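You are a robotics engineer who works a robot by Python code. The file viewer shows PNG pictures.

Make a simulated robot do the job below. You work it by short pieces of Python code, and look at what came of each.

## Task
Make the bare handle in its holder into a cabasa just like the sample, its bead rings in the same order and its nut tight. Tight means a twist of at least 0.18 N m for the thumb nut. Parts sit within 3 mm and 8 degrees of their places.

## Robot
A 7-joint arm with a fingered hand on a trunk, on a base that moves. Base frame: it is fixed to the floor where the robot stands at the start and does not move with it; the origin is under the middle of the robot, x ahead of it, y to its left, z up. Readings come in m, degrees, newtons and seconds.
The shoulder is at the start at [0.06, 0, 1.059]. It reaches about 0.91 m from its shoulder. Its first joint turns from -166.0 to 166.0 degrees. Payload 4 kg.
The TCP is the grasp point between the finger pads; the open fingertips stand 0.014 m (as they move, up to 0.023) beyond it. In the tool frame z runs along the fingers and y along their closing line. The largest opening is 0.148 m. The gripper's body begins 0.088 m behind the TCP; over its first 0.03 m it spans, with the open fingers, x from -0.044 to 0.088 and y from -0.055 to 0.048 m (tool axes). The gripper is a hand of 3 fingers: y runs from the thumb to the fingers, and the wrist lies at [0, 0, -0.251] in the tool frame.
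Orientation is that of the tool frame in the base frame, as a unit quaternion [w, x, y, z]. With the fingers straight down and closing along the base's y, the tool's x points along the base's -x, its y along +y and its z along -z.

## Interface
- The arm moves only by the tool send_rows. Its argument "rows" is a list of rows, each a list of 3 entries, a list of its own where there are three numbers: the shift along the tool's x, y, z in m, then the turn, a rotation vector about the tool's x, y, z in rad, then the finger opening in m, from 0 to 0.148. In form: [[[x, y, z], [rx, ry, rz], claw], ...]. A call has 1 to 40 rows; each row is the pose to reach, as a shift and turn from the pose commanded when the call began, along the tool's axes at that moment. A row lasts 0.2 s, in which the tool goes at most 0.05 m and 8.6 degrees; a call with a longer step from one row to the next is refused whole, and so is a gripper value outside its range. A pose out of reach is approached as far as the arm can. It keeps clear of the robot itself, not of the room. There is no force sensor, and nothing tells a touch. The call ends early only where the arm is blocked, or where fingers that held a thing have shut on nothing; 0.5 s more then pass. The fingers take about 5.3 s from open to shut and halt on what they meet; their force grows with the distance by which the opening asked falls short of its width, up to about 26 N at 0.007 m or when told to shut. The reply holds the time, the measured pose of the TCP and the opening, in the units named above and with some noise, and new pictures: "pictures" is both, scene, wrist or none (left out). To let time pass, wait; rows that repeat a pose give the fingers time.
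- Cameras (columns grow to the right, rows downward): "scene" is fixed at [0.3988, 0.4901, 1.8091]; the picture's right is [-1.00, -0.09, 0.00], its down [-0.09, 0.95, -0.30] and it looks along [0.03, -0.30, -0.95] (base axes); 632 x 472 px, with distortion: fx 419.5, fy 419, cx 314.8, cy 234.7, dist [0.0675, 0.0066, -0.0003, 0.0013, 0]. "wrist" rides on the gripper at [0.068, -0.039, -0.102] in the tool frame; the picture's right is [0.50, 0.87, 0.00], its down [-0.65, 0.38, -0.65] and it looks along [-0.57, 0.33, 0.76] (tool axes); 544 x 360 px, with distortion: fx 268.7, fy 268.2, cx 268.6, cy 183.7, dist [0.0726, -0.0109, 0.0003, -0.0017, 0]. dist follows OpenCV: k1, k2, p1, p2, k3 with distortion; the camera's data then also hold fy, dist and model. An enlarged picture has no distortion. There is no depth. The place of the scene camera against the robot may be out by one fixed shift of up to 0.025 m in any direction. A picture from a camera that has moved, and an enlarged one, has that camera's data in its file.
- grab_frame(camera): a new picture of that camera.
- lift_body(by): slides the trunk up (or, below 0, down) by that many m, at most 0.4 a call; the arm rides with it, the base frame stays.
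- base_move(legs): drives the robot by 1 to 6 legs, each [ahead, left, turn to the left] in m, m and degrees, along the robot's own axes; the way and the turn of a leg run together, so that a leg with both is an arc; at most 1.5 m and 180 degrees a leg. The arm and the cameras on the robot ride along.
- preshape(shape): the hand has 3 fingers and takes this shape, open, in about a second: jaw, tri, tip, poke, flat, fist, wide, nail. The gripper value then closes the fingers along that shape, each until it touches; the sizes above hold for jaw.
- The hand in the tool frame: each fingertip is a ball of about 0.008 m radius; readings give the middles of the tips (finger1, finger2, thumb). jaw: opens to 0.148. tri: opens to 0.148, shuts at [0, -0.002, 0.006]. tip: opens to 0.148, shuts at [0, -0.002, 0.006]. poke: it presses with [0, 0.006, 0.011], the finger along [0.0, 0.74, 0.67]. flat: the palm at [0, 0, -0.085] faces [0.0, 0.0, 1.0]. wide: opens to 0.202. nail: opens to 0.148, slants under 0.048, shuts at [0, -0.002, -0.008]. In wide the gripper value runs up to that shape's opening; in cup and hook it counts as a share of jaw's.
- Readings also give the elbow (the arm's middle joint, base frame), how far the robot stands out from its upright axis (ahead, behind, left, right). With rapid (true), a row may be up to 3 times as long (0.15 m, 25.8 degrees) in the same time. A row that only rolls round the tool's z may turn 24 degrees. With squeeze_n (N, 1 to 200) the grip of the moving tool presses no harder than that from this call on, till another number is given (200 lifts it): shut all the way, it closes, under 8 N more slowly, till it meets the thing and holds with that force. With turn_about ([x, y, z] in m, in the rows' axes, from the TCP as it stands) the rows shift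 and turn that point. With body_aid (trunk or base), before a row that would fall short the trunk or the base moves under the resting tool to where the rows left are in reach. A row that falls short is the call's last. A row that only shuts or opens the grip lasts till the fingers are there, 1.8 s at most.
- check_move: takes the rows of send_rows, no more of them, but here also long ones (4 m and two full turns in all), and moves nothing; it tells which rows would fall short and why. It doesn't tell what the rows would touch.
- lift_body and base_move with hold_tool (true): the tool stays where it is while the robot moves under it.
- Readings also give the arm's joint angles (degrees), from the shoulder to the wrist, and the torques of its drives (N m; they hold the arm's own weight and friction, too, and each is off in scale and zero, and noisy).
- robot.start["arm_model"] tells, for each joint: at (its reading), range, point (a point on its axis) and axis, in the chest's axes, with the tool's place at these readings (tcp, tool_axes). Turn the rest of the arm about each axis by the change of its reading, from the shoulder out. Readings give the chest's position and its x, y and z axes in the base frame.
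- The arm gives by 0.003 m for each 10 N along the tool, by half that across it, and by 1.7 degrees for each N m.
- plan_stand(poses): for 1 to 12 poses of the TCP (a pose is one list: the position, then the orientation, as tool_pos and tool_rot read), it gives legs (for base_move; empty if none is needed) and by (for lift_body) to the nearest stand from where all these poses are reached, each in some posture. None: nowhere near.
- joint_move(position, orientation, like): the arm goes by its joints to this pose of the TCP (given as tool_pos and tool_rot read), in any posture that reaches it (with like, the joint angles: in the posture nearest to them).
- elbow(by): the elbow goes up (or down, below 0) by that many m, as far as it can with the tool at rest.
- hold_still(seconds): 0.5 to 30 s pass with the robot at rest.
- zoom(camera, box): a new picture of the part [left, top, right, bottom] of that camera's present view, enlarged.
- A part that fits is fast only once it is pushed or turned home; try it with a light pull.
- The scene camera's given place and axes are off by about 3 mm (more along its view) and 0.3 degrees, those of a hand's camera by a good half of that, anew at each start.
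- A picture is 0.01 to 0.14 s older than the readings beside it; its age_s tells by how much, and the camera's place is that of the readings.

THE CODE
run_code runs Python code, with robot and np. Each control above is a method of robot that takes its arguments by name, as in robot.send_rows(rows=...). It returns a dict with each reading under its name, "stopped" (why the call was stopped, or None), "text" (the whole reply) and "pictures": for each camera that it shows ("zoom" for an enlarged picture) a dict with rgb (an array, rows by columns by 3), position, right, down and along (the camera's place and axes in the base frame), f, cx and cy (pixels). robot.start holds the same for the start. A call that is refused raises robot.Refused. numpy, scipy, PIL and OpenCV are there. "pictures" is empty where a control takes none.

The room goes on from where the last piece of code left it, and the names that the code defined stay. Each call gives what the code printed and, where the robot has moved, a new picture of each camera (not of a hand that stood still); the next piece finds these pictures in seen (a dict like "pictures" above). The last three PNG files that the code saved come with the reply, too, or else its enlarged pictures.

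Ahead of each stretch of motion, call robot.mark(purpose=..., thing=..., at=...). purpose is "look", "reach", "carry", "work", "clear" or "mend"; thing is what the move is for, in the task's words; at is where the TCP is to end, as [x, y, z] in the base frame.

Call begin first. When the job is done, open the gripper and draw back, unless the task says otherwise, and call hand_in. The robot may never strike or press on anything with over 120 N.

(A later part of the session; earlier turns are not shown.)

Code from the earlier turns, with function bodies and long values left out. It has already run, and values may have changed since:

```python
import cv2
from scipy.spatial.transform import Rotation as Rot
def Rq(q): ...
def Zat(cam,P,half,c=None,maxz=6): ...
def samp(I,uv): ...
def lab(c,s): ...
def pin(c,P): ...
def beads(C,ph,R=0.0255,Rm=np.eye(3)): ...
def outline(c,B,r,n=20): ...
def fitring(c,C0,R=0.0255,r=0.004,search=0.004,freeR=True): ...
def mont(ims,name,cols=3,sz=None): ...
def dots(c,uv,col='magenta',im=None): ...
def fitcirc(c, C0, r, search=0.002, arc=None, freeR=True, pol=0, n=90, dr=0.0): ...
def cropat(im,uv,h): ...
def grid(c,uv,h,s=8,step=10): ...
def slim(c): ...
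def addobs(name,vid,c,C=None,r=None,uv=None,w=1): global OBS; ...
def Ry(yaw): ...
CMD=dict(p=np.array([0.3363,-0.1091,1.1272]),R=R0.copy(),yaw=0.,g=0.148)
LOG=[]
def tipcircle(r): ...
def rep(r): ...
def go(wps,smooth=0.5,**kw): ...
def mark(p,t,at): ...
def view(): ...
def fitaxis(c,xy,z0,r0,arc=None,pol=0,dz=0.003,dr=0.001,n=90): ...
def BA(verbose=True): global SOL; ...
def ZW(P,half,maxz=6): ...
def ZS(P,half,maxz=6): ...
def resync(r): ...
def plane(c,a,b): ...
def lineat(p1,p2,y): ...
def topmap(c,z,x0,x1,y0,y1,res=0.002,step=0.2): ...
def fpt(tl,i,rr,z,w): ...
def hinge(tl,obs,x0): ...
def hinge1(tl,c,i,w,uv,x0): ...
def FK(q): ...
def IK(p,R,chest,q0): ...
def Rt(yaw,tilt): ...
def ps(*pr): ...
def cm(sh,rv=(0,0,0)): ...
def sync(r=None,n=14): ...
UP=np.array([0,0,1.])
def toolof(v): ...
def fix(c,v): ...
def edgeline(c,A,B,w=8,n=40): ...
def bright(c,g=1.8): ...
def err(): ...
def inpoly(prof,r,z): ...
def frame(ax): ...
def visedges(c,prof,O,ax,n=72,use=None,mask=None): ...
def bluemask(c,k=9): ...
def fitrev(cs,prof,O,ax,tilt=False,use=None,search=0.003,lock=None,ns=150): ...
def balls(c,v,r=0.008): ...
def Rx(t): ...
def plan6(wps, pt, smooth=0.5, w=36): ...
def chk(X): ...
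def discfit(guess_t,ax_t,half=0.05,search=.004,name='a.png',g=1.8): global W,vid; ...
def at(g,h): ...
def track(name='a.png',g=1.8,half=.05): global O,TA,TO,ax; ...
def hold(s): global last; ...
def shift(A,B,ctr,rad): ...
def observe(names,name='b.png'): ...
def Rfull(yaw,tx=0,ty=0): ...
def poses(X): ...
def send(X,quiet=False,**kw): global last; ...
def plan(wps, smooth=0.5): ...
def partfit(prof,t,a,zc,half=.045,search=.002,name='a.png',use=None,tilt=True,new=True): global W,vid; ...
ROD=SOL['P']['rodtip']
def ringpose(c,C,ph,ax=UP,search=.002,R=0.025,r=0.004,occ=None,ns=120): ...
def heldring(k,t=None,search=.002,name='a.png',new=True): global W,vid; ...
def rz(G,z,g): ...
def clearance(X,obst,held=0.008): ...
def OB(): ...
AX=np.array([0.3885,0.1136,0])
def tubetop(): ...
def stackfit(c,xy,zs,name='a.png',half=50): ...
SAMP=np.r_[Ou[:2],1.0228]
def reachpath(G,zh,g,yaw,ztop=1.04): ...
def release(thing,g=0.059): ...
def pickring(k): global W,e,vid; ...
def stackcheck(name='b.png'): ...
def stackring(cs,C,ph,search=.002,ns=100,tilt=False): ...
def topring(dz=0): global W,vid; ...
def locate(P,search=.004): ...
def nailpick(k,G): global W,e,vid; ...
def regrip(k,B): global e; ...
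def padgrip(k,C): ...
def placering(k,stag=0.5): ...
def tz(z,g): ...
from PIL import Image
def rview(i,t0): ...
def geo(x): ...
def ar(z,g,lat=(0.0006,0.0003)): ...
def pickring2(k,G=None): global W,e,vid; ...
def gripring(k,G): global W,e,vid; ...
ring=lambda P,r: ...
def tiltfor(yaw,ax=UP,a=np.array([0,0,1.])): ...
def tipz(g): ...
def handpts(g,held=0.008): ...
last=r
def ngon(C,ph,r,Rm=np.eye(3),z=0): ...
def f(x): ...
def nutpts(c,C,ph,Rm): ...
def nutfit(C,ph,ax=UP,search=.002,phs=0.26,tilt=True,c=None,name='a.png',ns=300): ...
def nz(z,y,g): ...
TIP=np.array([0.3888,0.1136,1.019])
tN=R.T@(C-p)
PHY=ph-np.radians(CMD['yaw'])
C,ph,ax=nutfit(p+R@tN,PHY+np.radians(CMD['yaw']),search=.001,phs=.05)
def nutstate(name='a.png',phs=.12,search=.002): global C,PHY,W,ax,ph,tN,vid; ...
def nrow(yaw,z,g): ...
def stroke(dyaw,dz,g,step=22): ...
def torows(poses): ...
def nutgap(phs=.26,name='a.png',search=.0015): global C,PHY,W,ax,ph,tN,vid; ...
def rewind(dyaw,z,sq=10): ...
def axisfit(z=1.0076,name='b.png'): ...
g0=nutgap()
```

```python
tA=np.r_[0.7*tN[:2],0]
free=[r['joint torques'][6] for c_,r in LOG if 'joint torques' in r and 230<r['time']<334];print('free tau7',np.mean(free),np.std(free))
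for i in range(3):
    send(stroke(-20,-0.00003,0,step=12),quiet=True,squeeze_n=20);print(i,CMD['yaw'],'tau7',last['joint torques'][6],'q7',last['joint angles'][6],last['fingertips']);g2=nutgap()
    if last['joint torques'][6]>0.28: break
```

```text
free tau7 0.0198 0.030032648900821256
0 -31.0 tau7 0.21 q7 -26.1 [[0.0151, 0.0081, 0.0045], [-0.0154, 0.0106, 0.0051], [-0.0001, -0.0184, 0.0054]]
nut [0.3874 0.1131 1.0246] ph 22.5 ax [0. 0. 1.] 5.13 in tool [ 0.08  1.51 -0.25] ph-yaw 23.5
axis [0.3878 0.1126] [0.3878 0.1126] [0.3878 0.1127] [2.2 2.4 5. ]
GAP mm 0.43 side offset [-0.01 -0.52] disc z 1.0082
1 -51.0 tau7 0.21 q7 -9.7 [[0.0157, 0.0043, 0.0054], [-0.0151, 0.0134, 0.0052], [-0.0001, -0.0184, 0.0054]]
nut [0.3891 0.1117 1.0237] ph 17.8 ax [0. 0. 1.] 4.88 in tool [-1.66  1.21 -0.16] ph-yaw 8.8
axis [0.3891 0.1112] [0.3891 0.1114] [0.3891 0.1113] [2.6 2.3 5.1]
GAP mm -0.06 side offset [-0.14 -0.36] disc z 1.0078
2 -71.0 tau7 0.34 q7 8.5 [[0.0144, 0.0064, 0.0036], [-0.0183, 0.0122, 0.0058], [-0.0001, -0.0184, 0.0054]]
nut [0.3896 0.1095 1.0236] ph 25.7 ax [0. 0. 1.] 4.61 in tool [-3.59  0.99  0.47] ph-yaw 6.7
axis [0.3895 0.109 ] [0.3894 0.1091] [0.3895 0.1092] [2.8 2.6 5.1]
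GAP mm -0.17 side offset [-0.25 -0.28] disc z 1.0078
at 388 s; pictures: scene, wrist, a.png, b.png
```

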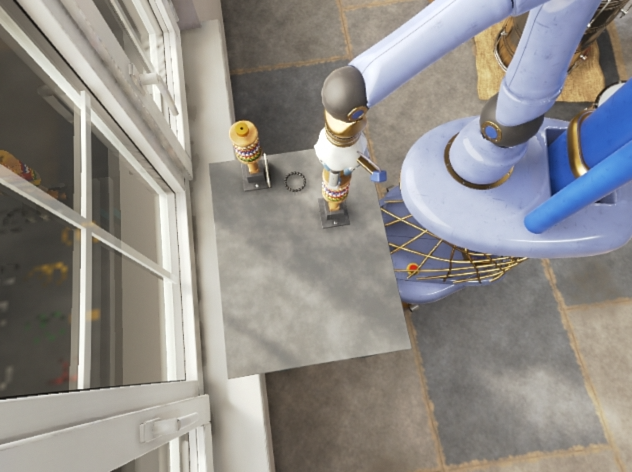

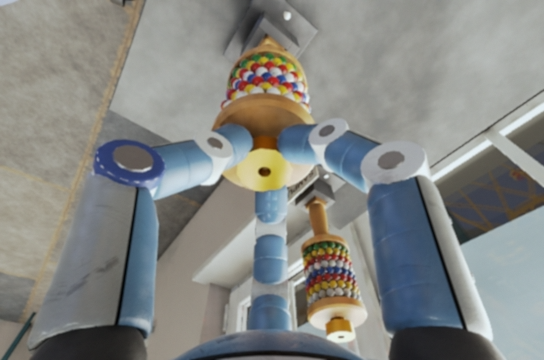

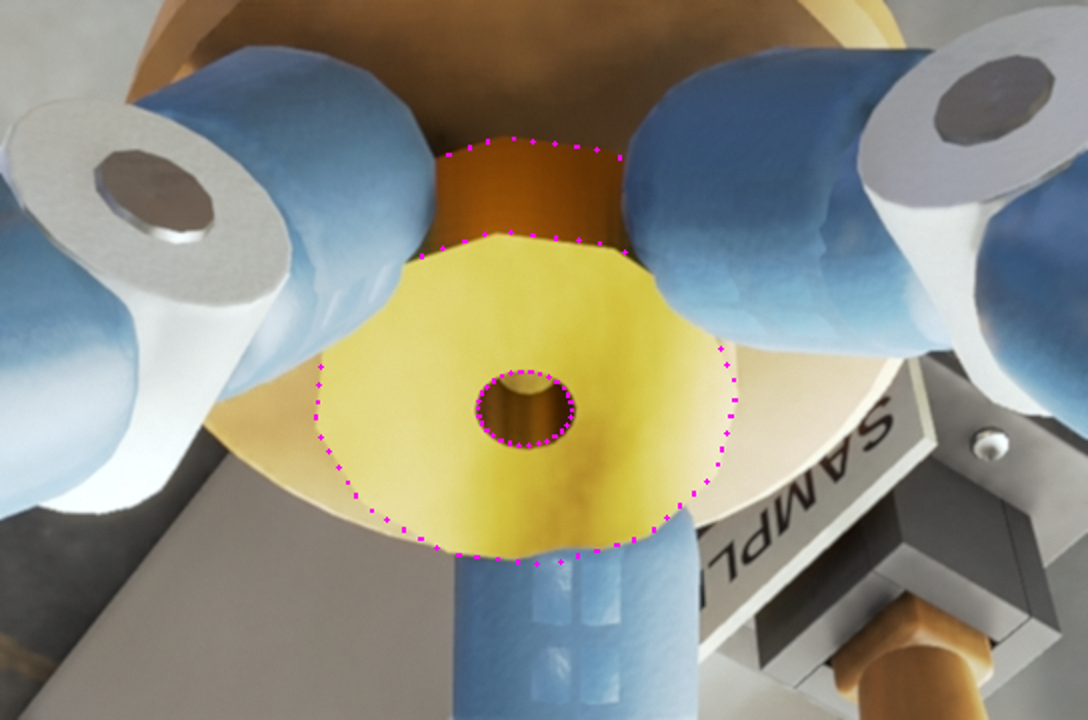

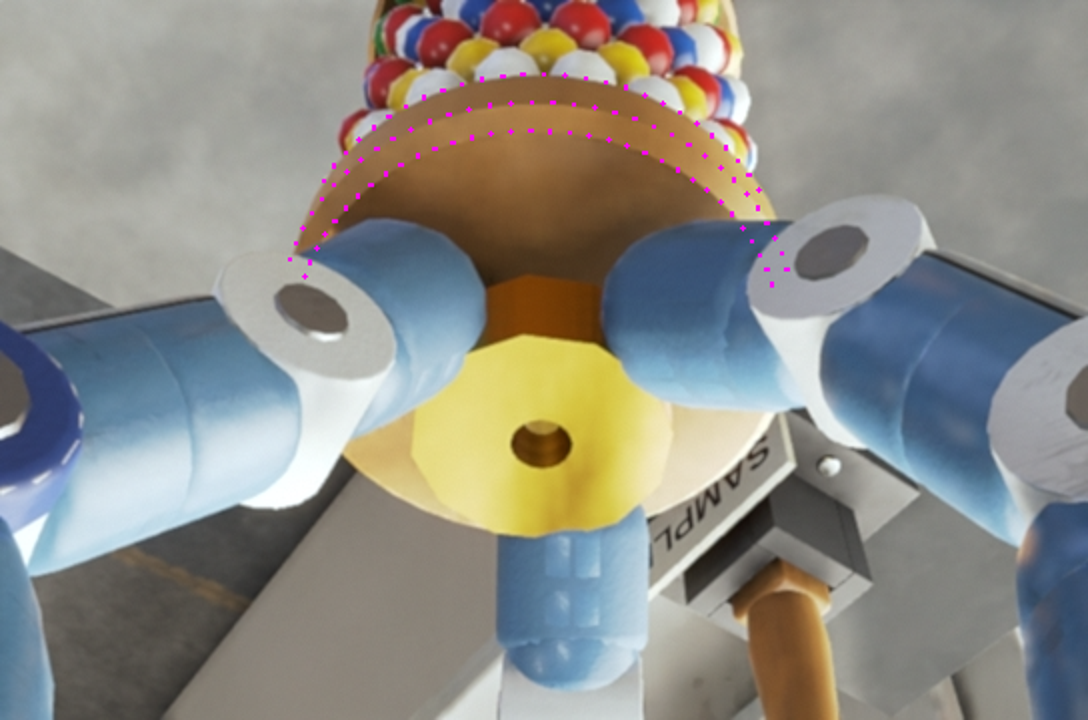

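```python
for c_,r in LOG[-9:]: print(r['time'],round(float(c_['yaw'])),r['tool_pos'],r['joint torques'],np.round(np.degrees(Rot.from_matrix(Rq(r['tool_rot'])@c_['R'].T).as_rotvec()),2))
a=ZW(np.r_[AX[:2],0.84],0.05)['rgb'];b=cv2.resize(ZS(np.r_[AX[:2],0.87],0.06,maxz=7)['rgb'],(480,a.shape[0]))
Image.fromarray(np.hstack([a,b])).resize((1536,537),Image.LANCZOS).save('a.png')
```

```text
367.5 -205 [0.3874, 0.1115, 1.0237] [0.08, -5.98, 1.25, -6.77, -0.02, 0.01, 0.02] [ 0.16  0.2  -0.07]
373.1 65 [0.3886, 0.1133, 1.0247] [-0.35, -7.77, 5.11, -5.64, -0.04, 0.12, -0.02] [ 0.    0.   -0.16]
376.5 -205 [0.3881, 0.112, 1.0245] [-0.25, -5.85, 1.15, -6.92, -0.05, 0.06, 0.06] [ 0.09 -0.14  0.04]
382.0 65 [0.3865, 0.1124, 1.0256] [0.31, -7.27, 5.6, -5.38, -0.07, -0.01, 0.04] [ 0.22 -0.13 -0.  ]
383.8 27 [0.3883, 0.1125, 1.0234] [0.35, -5.31, 3.3, -4.94, -0.1, 0.2, 0.11] [ 0.28 -0.17  0.29]
384.8 -11 [0.3873, 0.1109, 1.0237] [0.99, -3.26, 2.16, -5.38, -0.22, 0.31, 0.12] [-0.01 -0.11 -0.14]
385.9 -31 [0.3867, 0.1119, 1.0244] [0.98, -3.78, 1.57, -6.38, -0.26, 0.07, 0.21] [0.   0.   0.15]
386.9 -51 [0.3873, 0.1123, 1.0235] [1.26, -3.62, 1.22, -6.61, -0.35, 0.09, 0.21] [0.   0.   0.33]
388.0 -71 [0.3875, 0.1127, 1.0239] [1.57, -4.13, 0.14, -6.22, -0.39, 0.15, 0.34] [-0.29 -0.21  0.38]
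at 388 s; pictures: a.png
```

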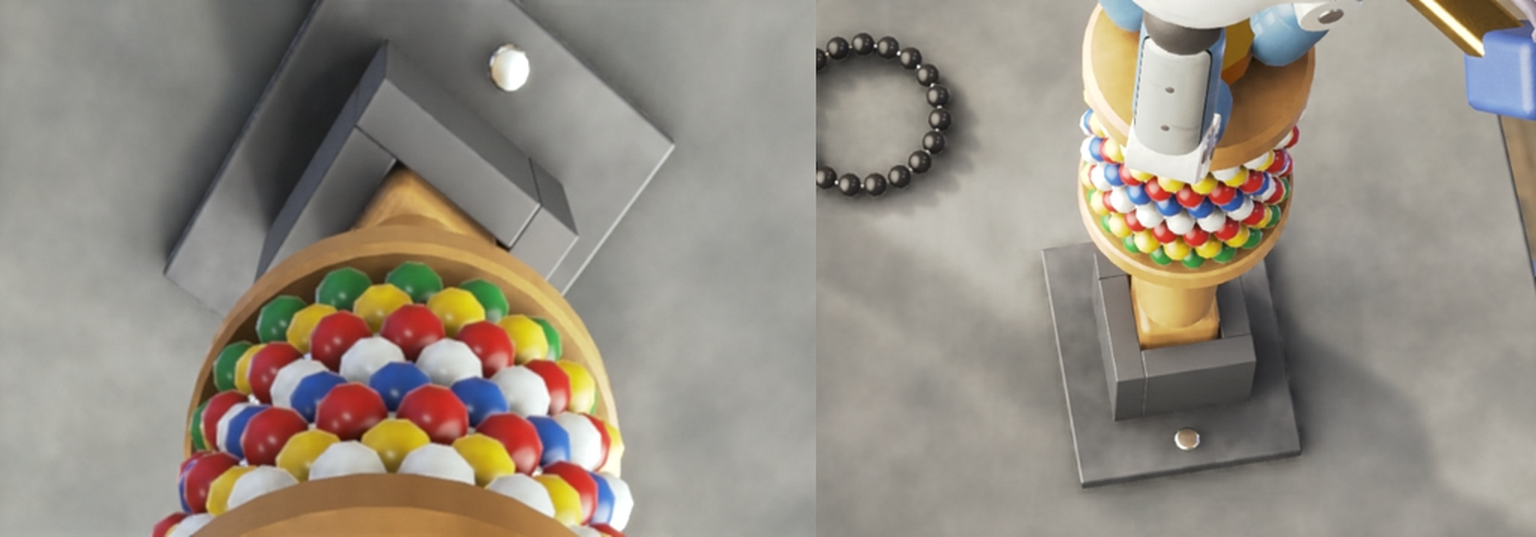

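```python
tA=np.r_[0.5*tN[:2],0]
send(stroke(-12,0,0,step=8),quiet=True,squeeze_n=20);print(CMD['yaw'],'tau',last['joint torques'],last['fingertips']);g2=nutgap()
print(np.round(np.degrees(Rot.from_matrix(Rq(last['tool_rot'])@CMD['R'].T).as_rotvec()),2))
```

```text
-83.0 tau [3.64, -4.34, -1.9, -6.09, -1.93, 0.19, 0.0] [[0.0035, 0.0174, 0.0029], [-0.0098, -0.0123, -0.0029], [0.0004, -0.0065, 0.0014]]
nut [0.3868 0.1123 1.0177] ph 12.0 ax [0. 0. 1.] 1.75 in tool [-4.36  0.4   5.88] ph-yaw 5.0
axis [0.3874 0.1121] [0.3878 0.1114] [0.3874 0.1119] [3.1 3.2 3.6]
GAP mm -6.85 side offset [0.16 0.11] disc z 1.0086
[ 0.01 -0.16  0.22]
at 389 s; pictures: scene, wrist, a.png, b.png
```

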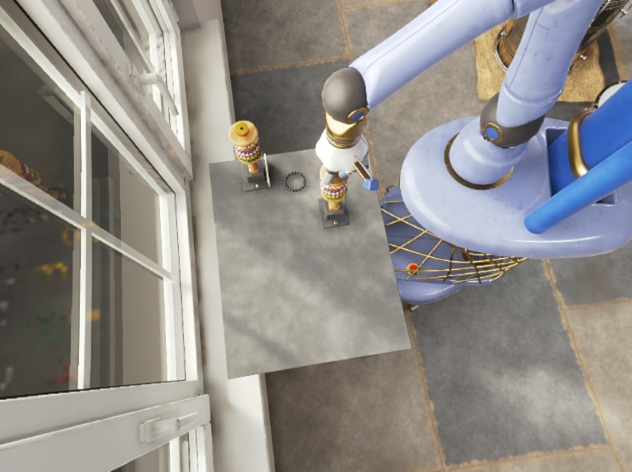

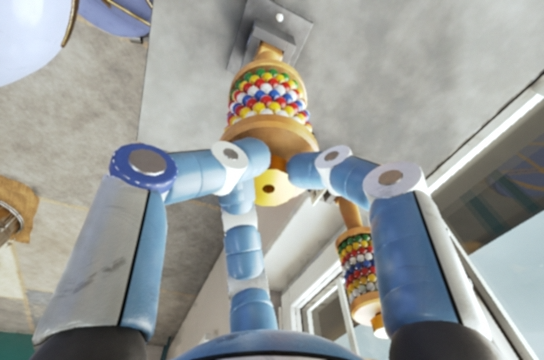

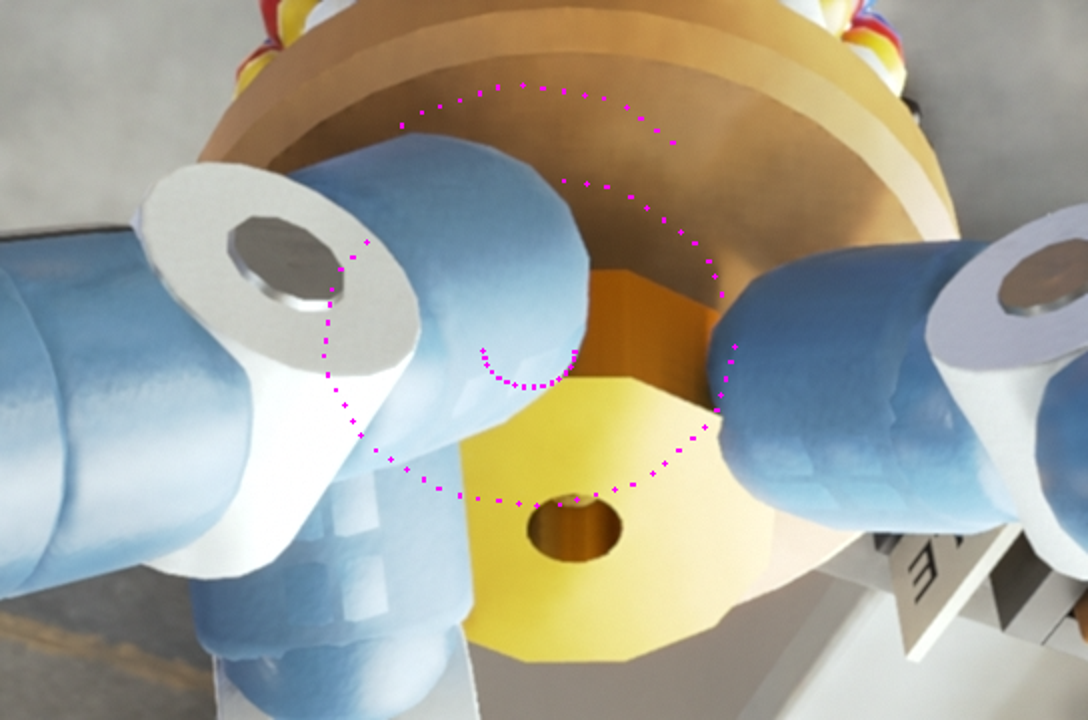

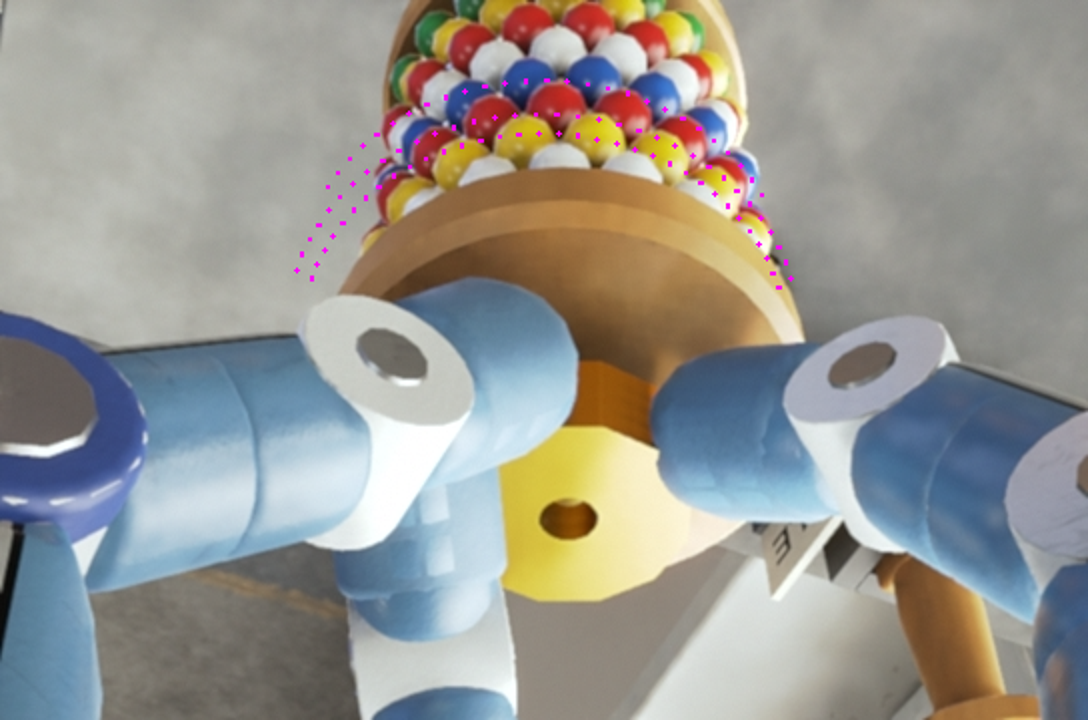

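```python
mark('clear','thumb nut',CMD['p'])
send([np.r_[CMD['p'],CMD['yaw'],0.05]])
vid,W=view();p,R=toolof(vid);tN=R.T@(np.array([0.3885,0.1125,1.0237])-p)
g=nutgap(search=.004)
a=ZW(np.r_[AX[:2],0.84],0.05)['rgb'];b=cv2.resize(ZS(np.r_[AX[:2],0.87],0.06,maxz=7)['rgb'],(480,a.shape[0]))
Image.fromarray(np.hstack([a,b])).resize((1536,537),Image.LANCZOS).save('c.png')
```

```text
t 390.8 stop None pos [0.3874, 0.1133, 1.0233] err mm [ 0.1 -1.1 -0.7] rot [-0.07 -0.25  0.13] g 0.0503
  tips [[0.0282, 0.0173, 0.0059], [-0.0291, 0.0161, 0.0058], [0.0005, -0.0324, 0.006]] c [-0.1  0.5] d 49.8
  q [45.2, 5.6, 69.6, 115.8, -6.0, 62.3, 20.2] tau [-0.46, -3.51, 1.3, -5.86, -0.13, -0.11, 0.05] chest [-0.0013, -0.0138, 1.0581]
nut [0.3882 0.1145 1.0231] ph 22.5 ax [0. 0. 1.] 4.71 in tool [1.11 1.12 0.27] ph-yaw 15.5
axis [0.388 0.114] [0.388  0.1139] [0.3881 0.1139] [2.8 2.4 4.9]
GAP mm -0.97 side offset [-0.38 -0.29] disc z 1.008
at 391 s; pictures: scene, wrist, a.png, b.png, c.png
```

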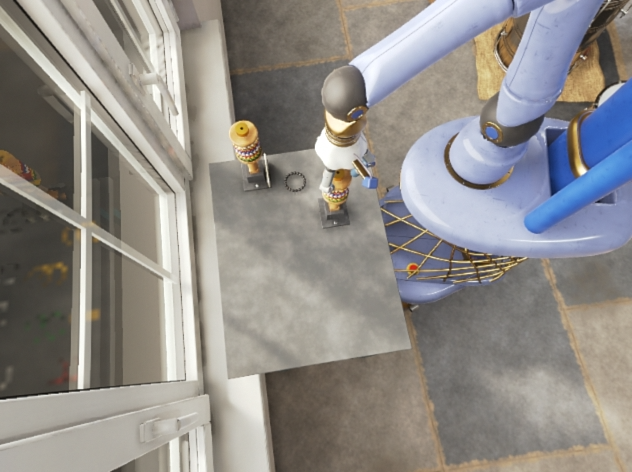

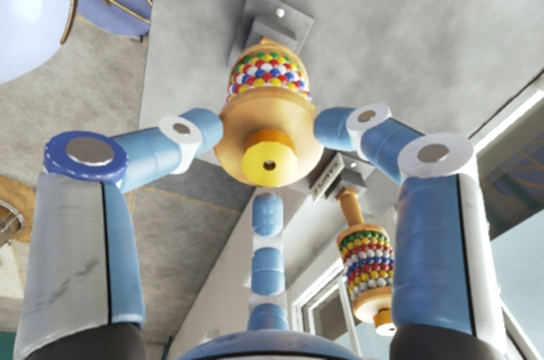

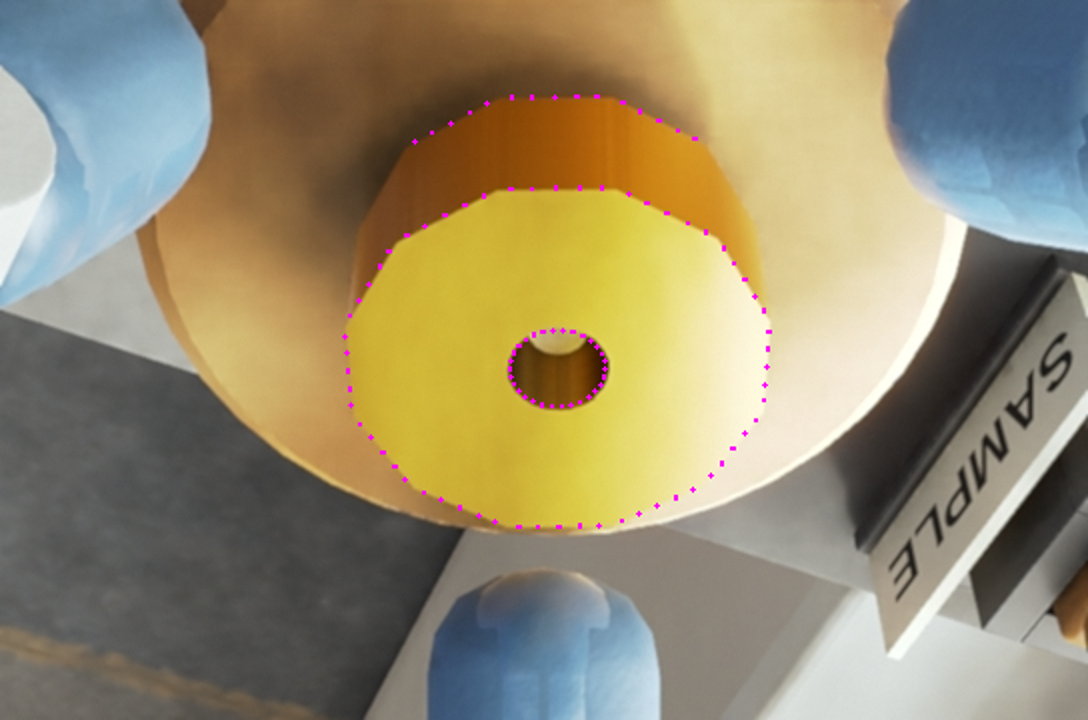

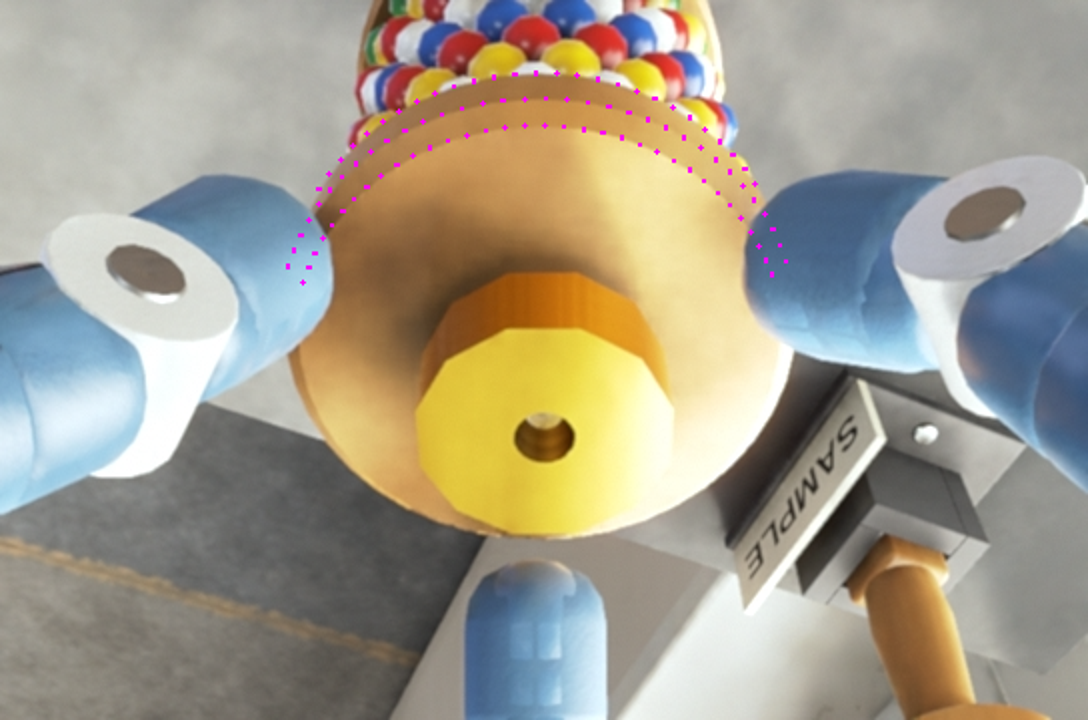

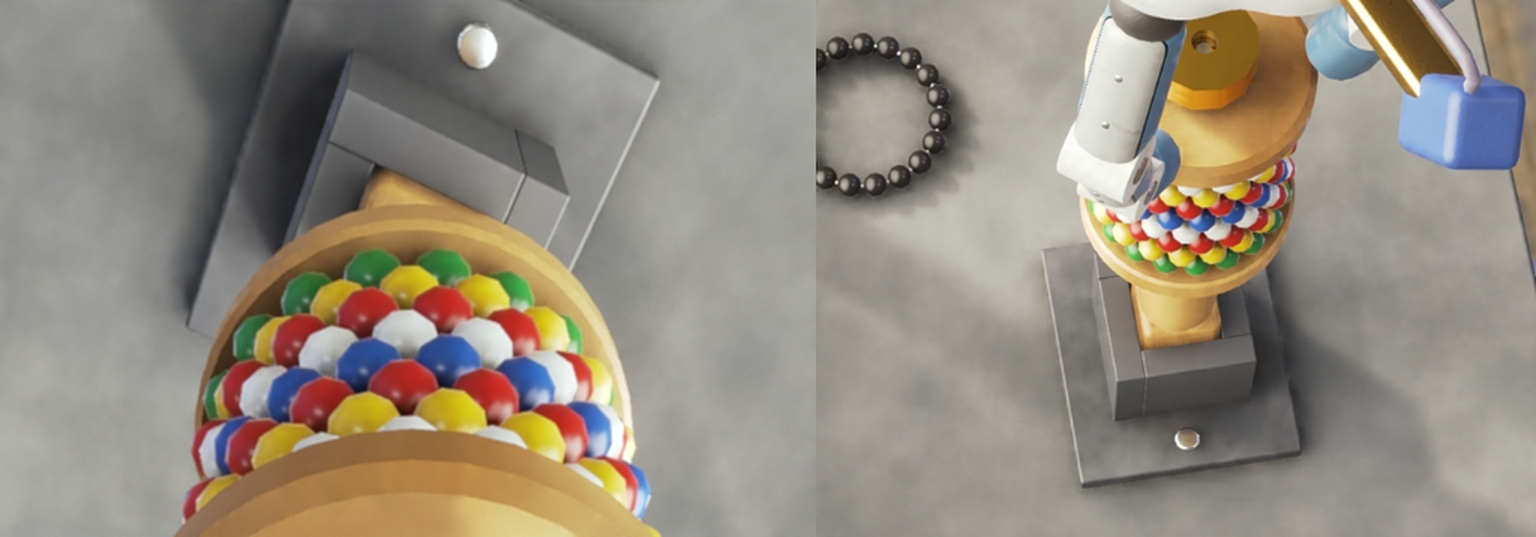

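```python
mark('work','thumb nut',CMD['p'])
p1=CMD['p']+CMD['R']@np.array([0.0006,0.0007,0])+[0,0,0.0002];y=CMD['yaw']
send([np.r_[p1,y,g] for g in (.045,.040,.035,.031,0,0,0)],squeeze_n=18);nutgap(name=None);ph0=np.degrees(ph)
tA=np.r_[tN[:2],0];AXC=(CMD['p']+CMD['R']@tA)[:2]
for d in (-9,-5,-4):
    send(stroke(d,0,0,step=6),quiet=True);print('turn',CMD['yaw']-y,'tau',last['joint torques'],last['fingertips']);nutgap()
    print('nut turned',round((np.degrees(ph)-ph0+20)%30-20,1),'wrist give',np.round(np.degrees(Rot.from_matrix(Rq(last['tool_rot'])@CMD['R'].T).as_rotvec()),2))
    if last['joint torques'][6]>=0.28 or np.hypot(*tN[:2])>0.0032: break
```

```text
t 393.3 stop None pos [0.3884, 0.1142, 1.0239] err mm [ 0.5 -0.9 -0.3] rot [-0.15 -0.17  0.13] g 0.0304
  tips [[0.0165, 0.0084, 0.0037], [-0.015, 0.0088, 0.0032], [0.0003, -0.019, 0.0042]] c [ 0.6 -0.7] d 20.6
  q [44.6, 6.2, 69.5, 115.7, -6.7, 62.2, 21.0] tau [-0.05, -4.57, 1.38, -6.7, -0.03, -0.07, 0.02] chest [-0.0012, -0.0138, 1.0581]
nut [0.3879 0.1142 1.0243] ph 22.3 ax [0. 0. 1.] 4.48 in tool [ 0.27 -0.28 -0.72] ph-yaw 15.3
axis [0.388  0.1133] [0.388  0.1133] [0.3881 0.1132] [2.5 2.9 4.6]
GAP mm -0.62 side offset [-0.33 -0.24] disc z 1.0089
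turn -9.0 tau [-0.53, -4.42, 1.93, -7.53, 0.19, -0.08, 0.15] [[0.0159, 0.0072, 0.0043], [-0.0154, 0.0102, 0.0037], [0.0003, -0.019, 0.0042]]
nut [0.3879 0.1166 1.0239] ph 19.8 ax [0. 0. 1.] 4.17 in tool [ 0.78 -0.33 -0.35] ph-yaw 21.8
axis [0.3879 0.1157] [0.3879 0.1158] [0.3879 0.1156] [2.5 2.9 4.5]
GAP mm -0.97 side offset [-0.39 -0.21] disc z 1.0088
nut turned -2.6 wrist give [-0.08 -0.08  0.38]
turn -14.0 tau [-0.09, -5.14, 1.65, -7.72, 0.34, -0.08, 0.28] [[0.0169, 0.0079, 0.004], [-0.0149, 0.0112, 0.0039], [0.0003, -0.019, 0.0042]]
nut [0.3878 0.1162 1.0237] ph 18.4 ax [0. 0. 1.] 3.91 in tool [ 0.82 -0.08 -0.11] ph-yaw 25.4
axis [0.3879 0.1153] [0.3877 0.1154] [0.3879 0.1153] [2.4 3.  4.6]
GAP mm -1.13 side offset [-0.24 -0.1 ] disc z 1.0088
nut turned -3.9 wrist give [-0.09 -0.08  0.51]
at 395 s; pictures: scene, wrist, a.png, b.png
```

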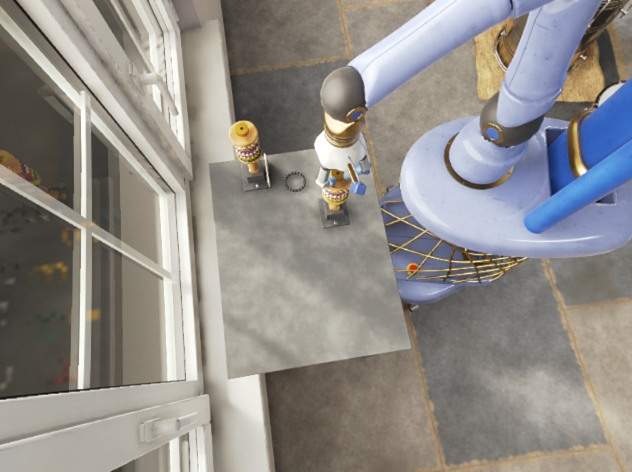

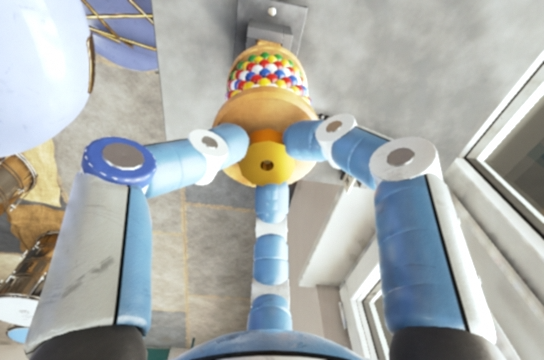

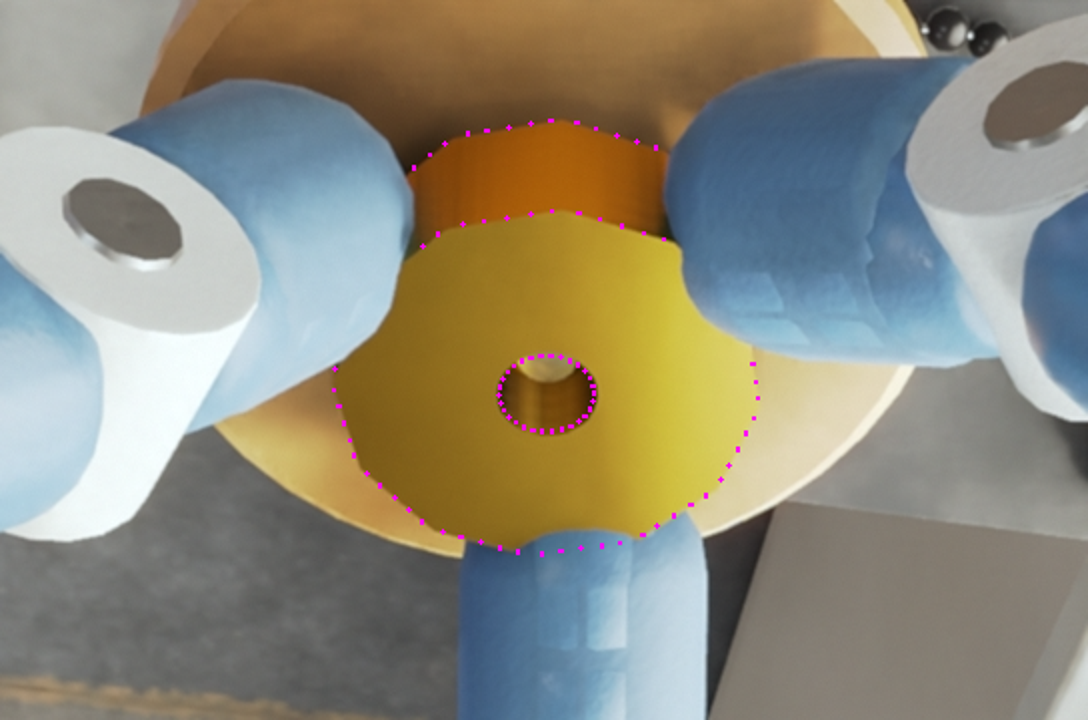

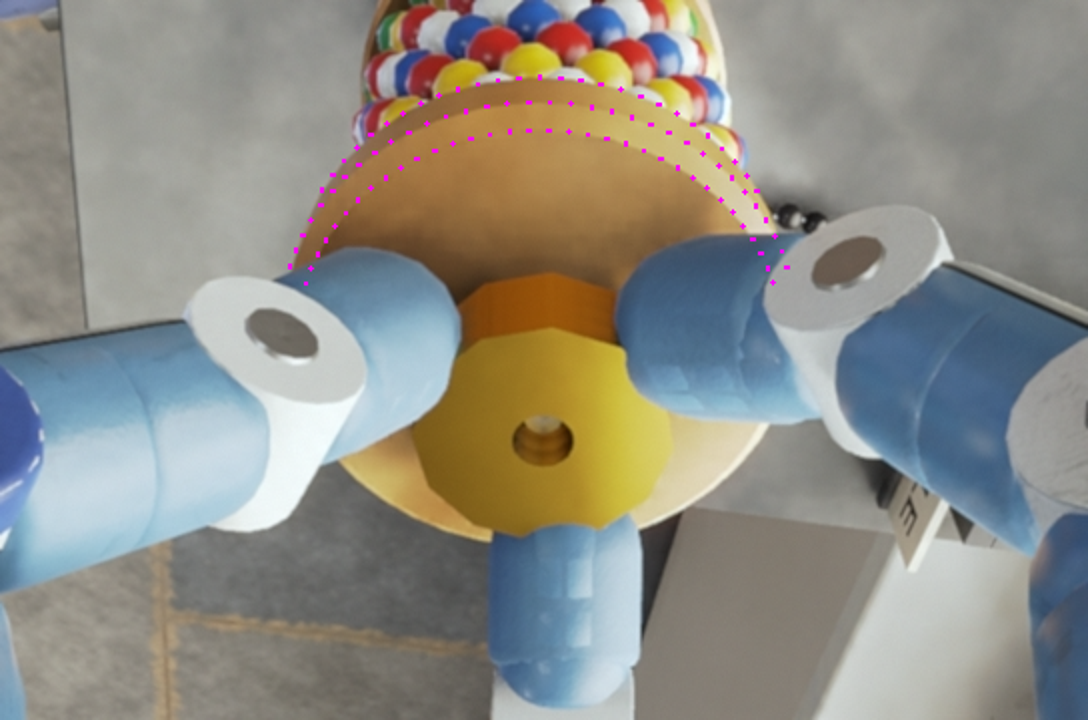

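```python
p=CMD['p'].copy();END=np.array([0.36,0.0,1.14])
mark('clear','thumb nut',END)
send([np.r_[p,CMD['yaw'],0.045]],quiet=True)
X=plan([(np.r_[p[:2],1.07],None,0.056,0.1),(END,None,0.08,0.15)],0.5)
cl=clearance(X[2:],dict(OB(),nut=(ROD[:2],.0145,1.024)),held=-.04);ck=chk(X);print(cl,ck)
assert ck==['every row is in reach'] and cl['sample']>30 and cl['nut']>3
send(X)
a=ZS(np.r_[AX[:2],.96],0.07,maxz=7);b=ZS(np.r_[SAMP[:2],.96],0.07,maxz=7)
Image.fromarray(np.hstack([a['rgb'][:,116:516],b['rgb'][:,116:516]])).resize((1600,944),Image.LANCZOS).save('a.png')
o=stackcheck()
for nm,P in (('mine',np.r_[TIP[:2],1.0236]),('sample',np.r_[SAMP[:2],1.023])):
    c=ZS(P,0.04,maxz=7);print(nm,'nut',fitcirc(c,P,0.00325,0.003,pol=-1)[:3],'disc',fitcirc(c,P-0.016*UP,0.028,0.003,freeR=False)[:3])
Pb=SOL['P']['black'];print('black',Pb,locate(Pb))
```

```text
{'rod': np.float64(32.8), 'head': np.float64(42.3), 'sample': np.float64(153.9), 'nut': np.float64(21.5)} ['every row is in reach']
t 399.9 stop None pos [0.3605, -0.0009, 1.1388] err mm [ 0.5 -0.9 -1.2] rot [-0.08  0.09  0.11] g 0.0799
  tips [[0.0412, 0.0244, 0.0061], [-0.0424, 0.0241, 0.0072], [0.0006, -0.0482, 0.0067]] c [-0.5  0.1] d 80.6
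  q [51.4, -15.0, 43.3, 107.5, 10.2, 83.6, -3.3] tau [0.12, -1.26, -1.13, -6.28, -0.07, -0.05, 0.0] chest [-0.0013, -0.0138, 1.058]
[('g', 0.9378, 0.03, 0.55), ('y', 0.944, 0.21, 0.37), ('r', 0.9532, 0.06, 0.51), ('w', 0.9598, 0.225, 0.51), ('b', 0.9682, 0.045, 0.37), ('r', 0.9765, 0.225, 0.5), ('y', 0.9848, 0.06, 0.24), ('w', 0.992, 0.225, 0.35)]
mine nut (array([0.388 , 0.1153, 1.0236]), np.float64(0.0030521600077905216), np.float64(2.456127166748047)) disc (array([0.388 , 0.1134, 1.0076]), 0.028, np.float64(3.158315420150757))
sample nut (array([0.5941, 0.0298, 1.023 ]), np.float64(0.003230238927119171), np.float64(6.045071601867676)) disc (array([0.5942, 0.0293, 1.007 ]), 0.028, np.float64(4.110077381134033))
Traceback (most recent call last):
  File "code142", line 13, in <module>
    Pb=SOL['P']['black'];print('black',Pb,locate(Pb))
       ~~~~~~~~^^^^^^^^^
KeyError: 'black'
at 400 s; pictures: scene, wrist, a.png, b.png
```

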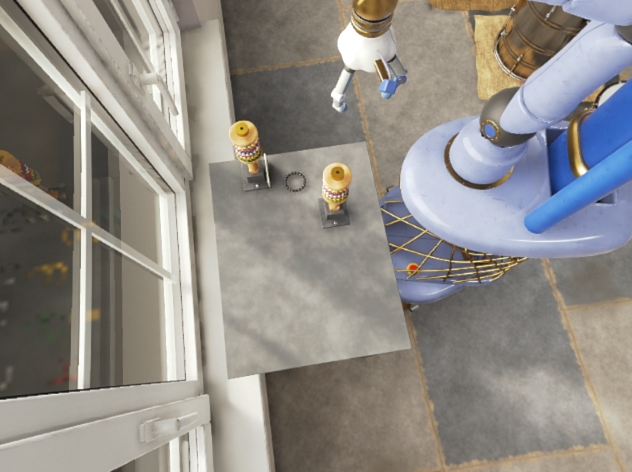

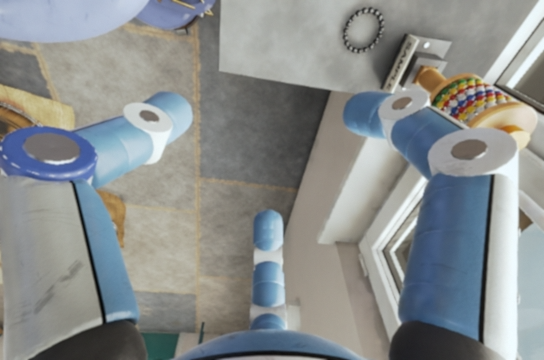

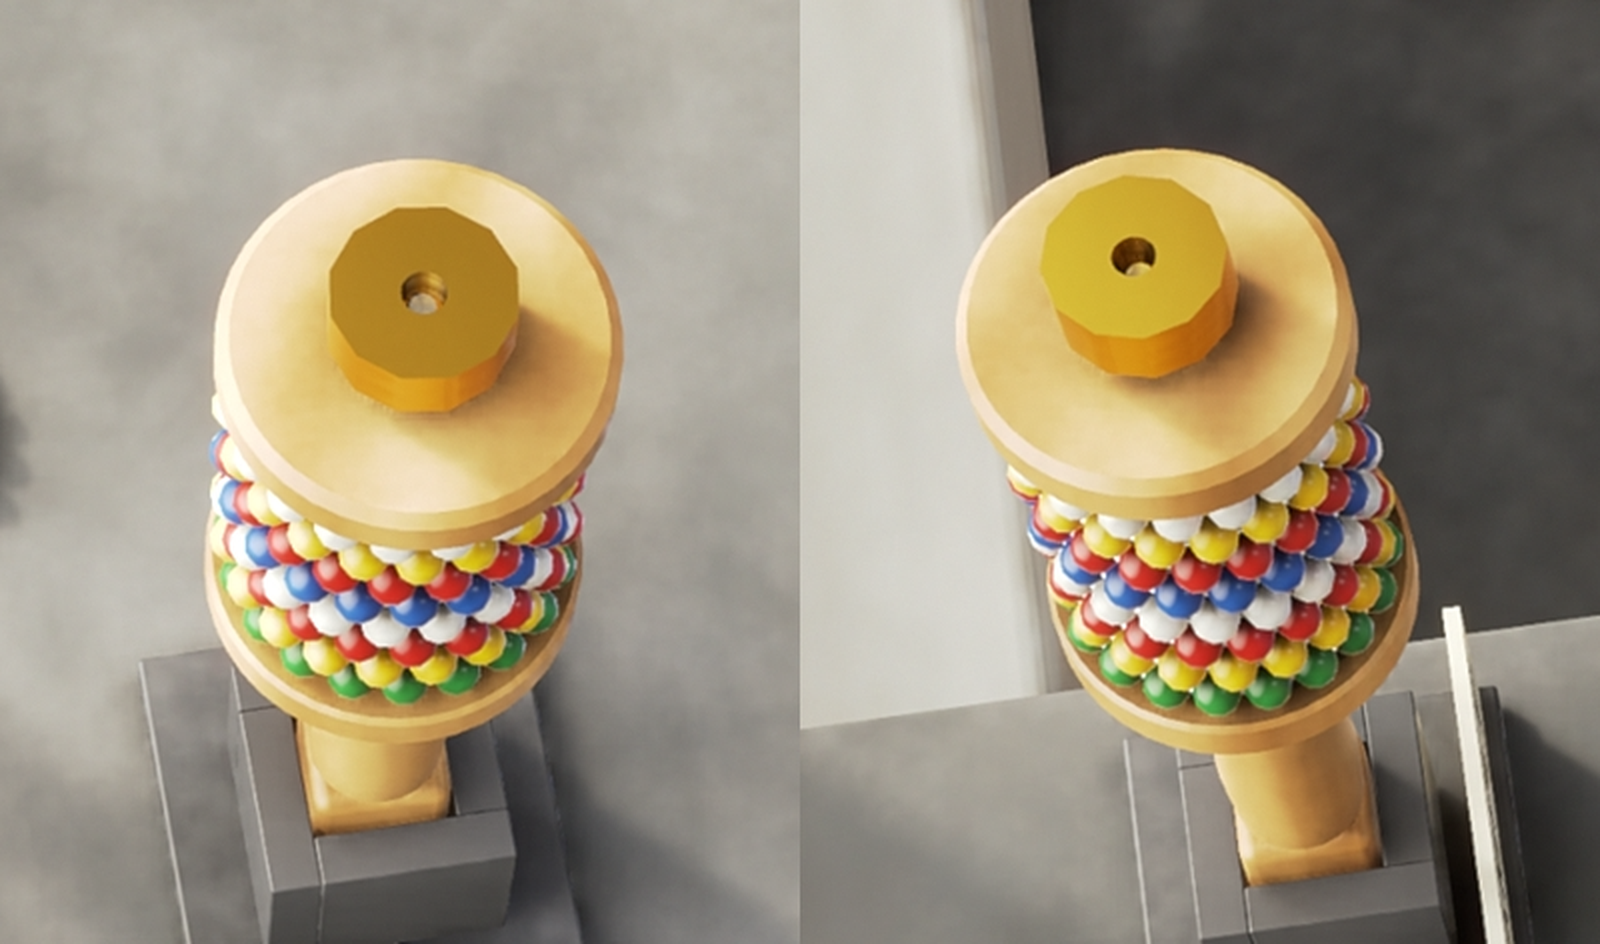

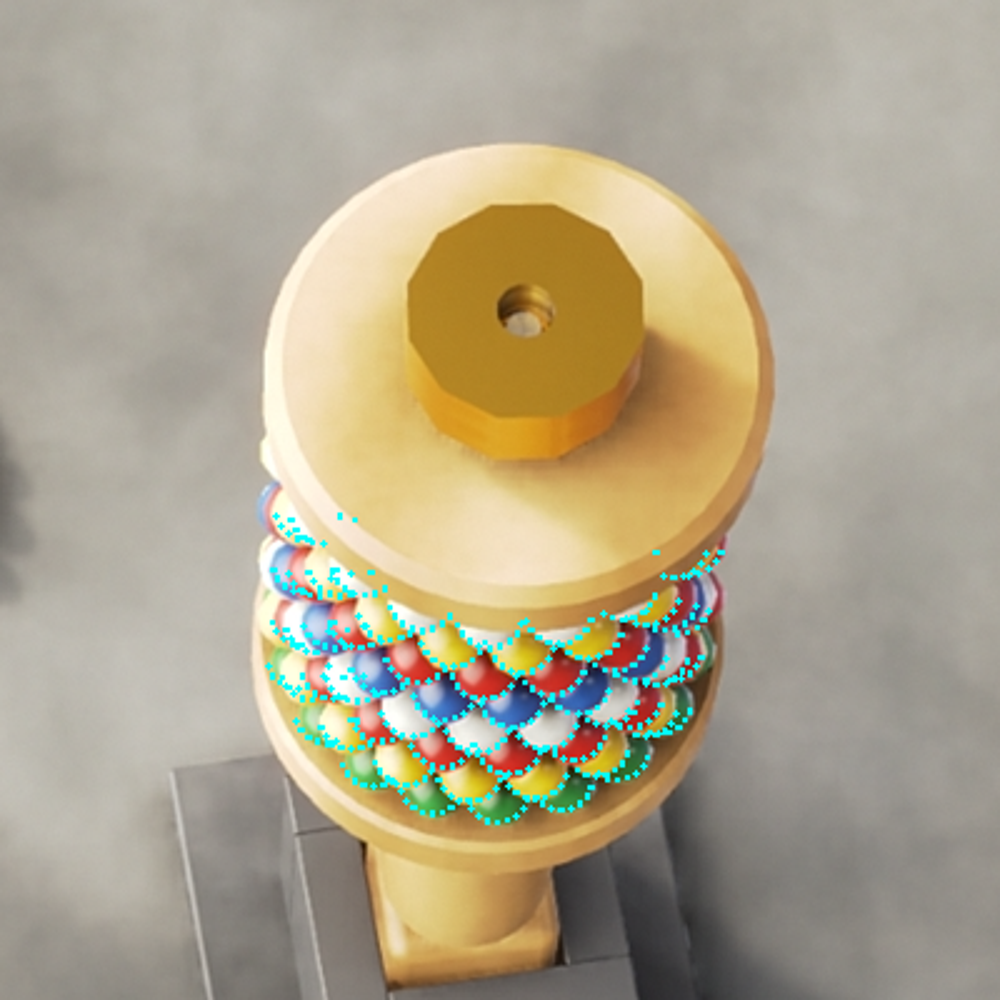

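```python
print({k:np.round(v,4) for k,v in SOL['P'].items() if k.startswith('bl')})
locate(np.array([0.492,0.037,0.8043]))
s0=robot.start['pictures']['scene']['rgb'];s1=robot.grab_frame(camera='scene')['pictures']['scene']['rgb']
Image.fromarray(np.hstack([s0,s1])).save('a.png')
```

```text
{'blue': array([0.2939, 0.3159, 0.8038])}
[0.4924 0.0413 0.8043] 0.172 0.02499 3.88
at 400 s; pictures: a.png
```

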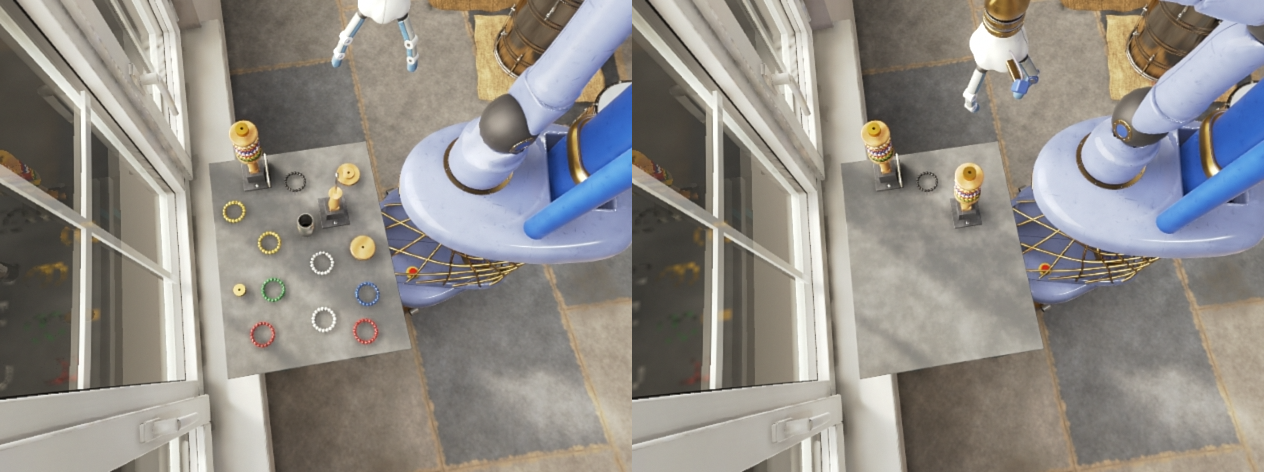

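Request:
hand_in()

```text
Handed in.
```

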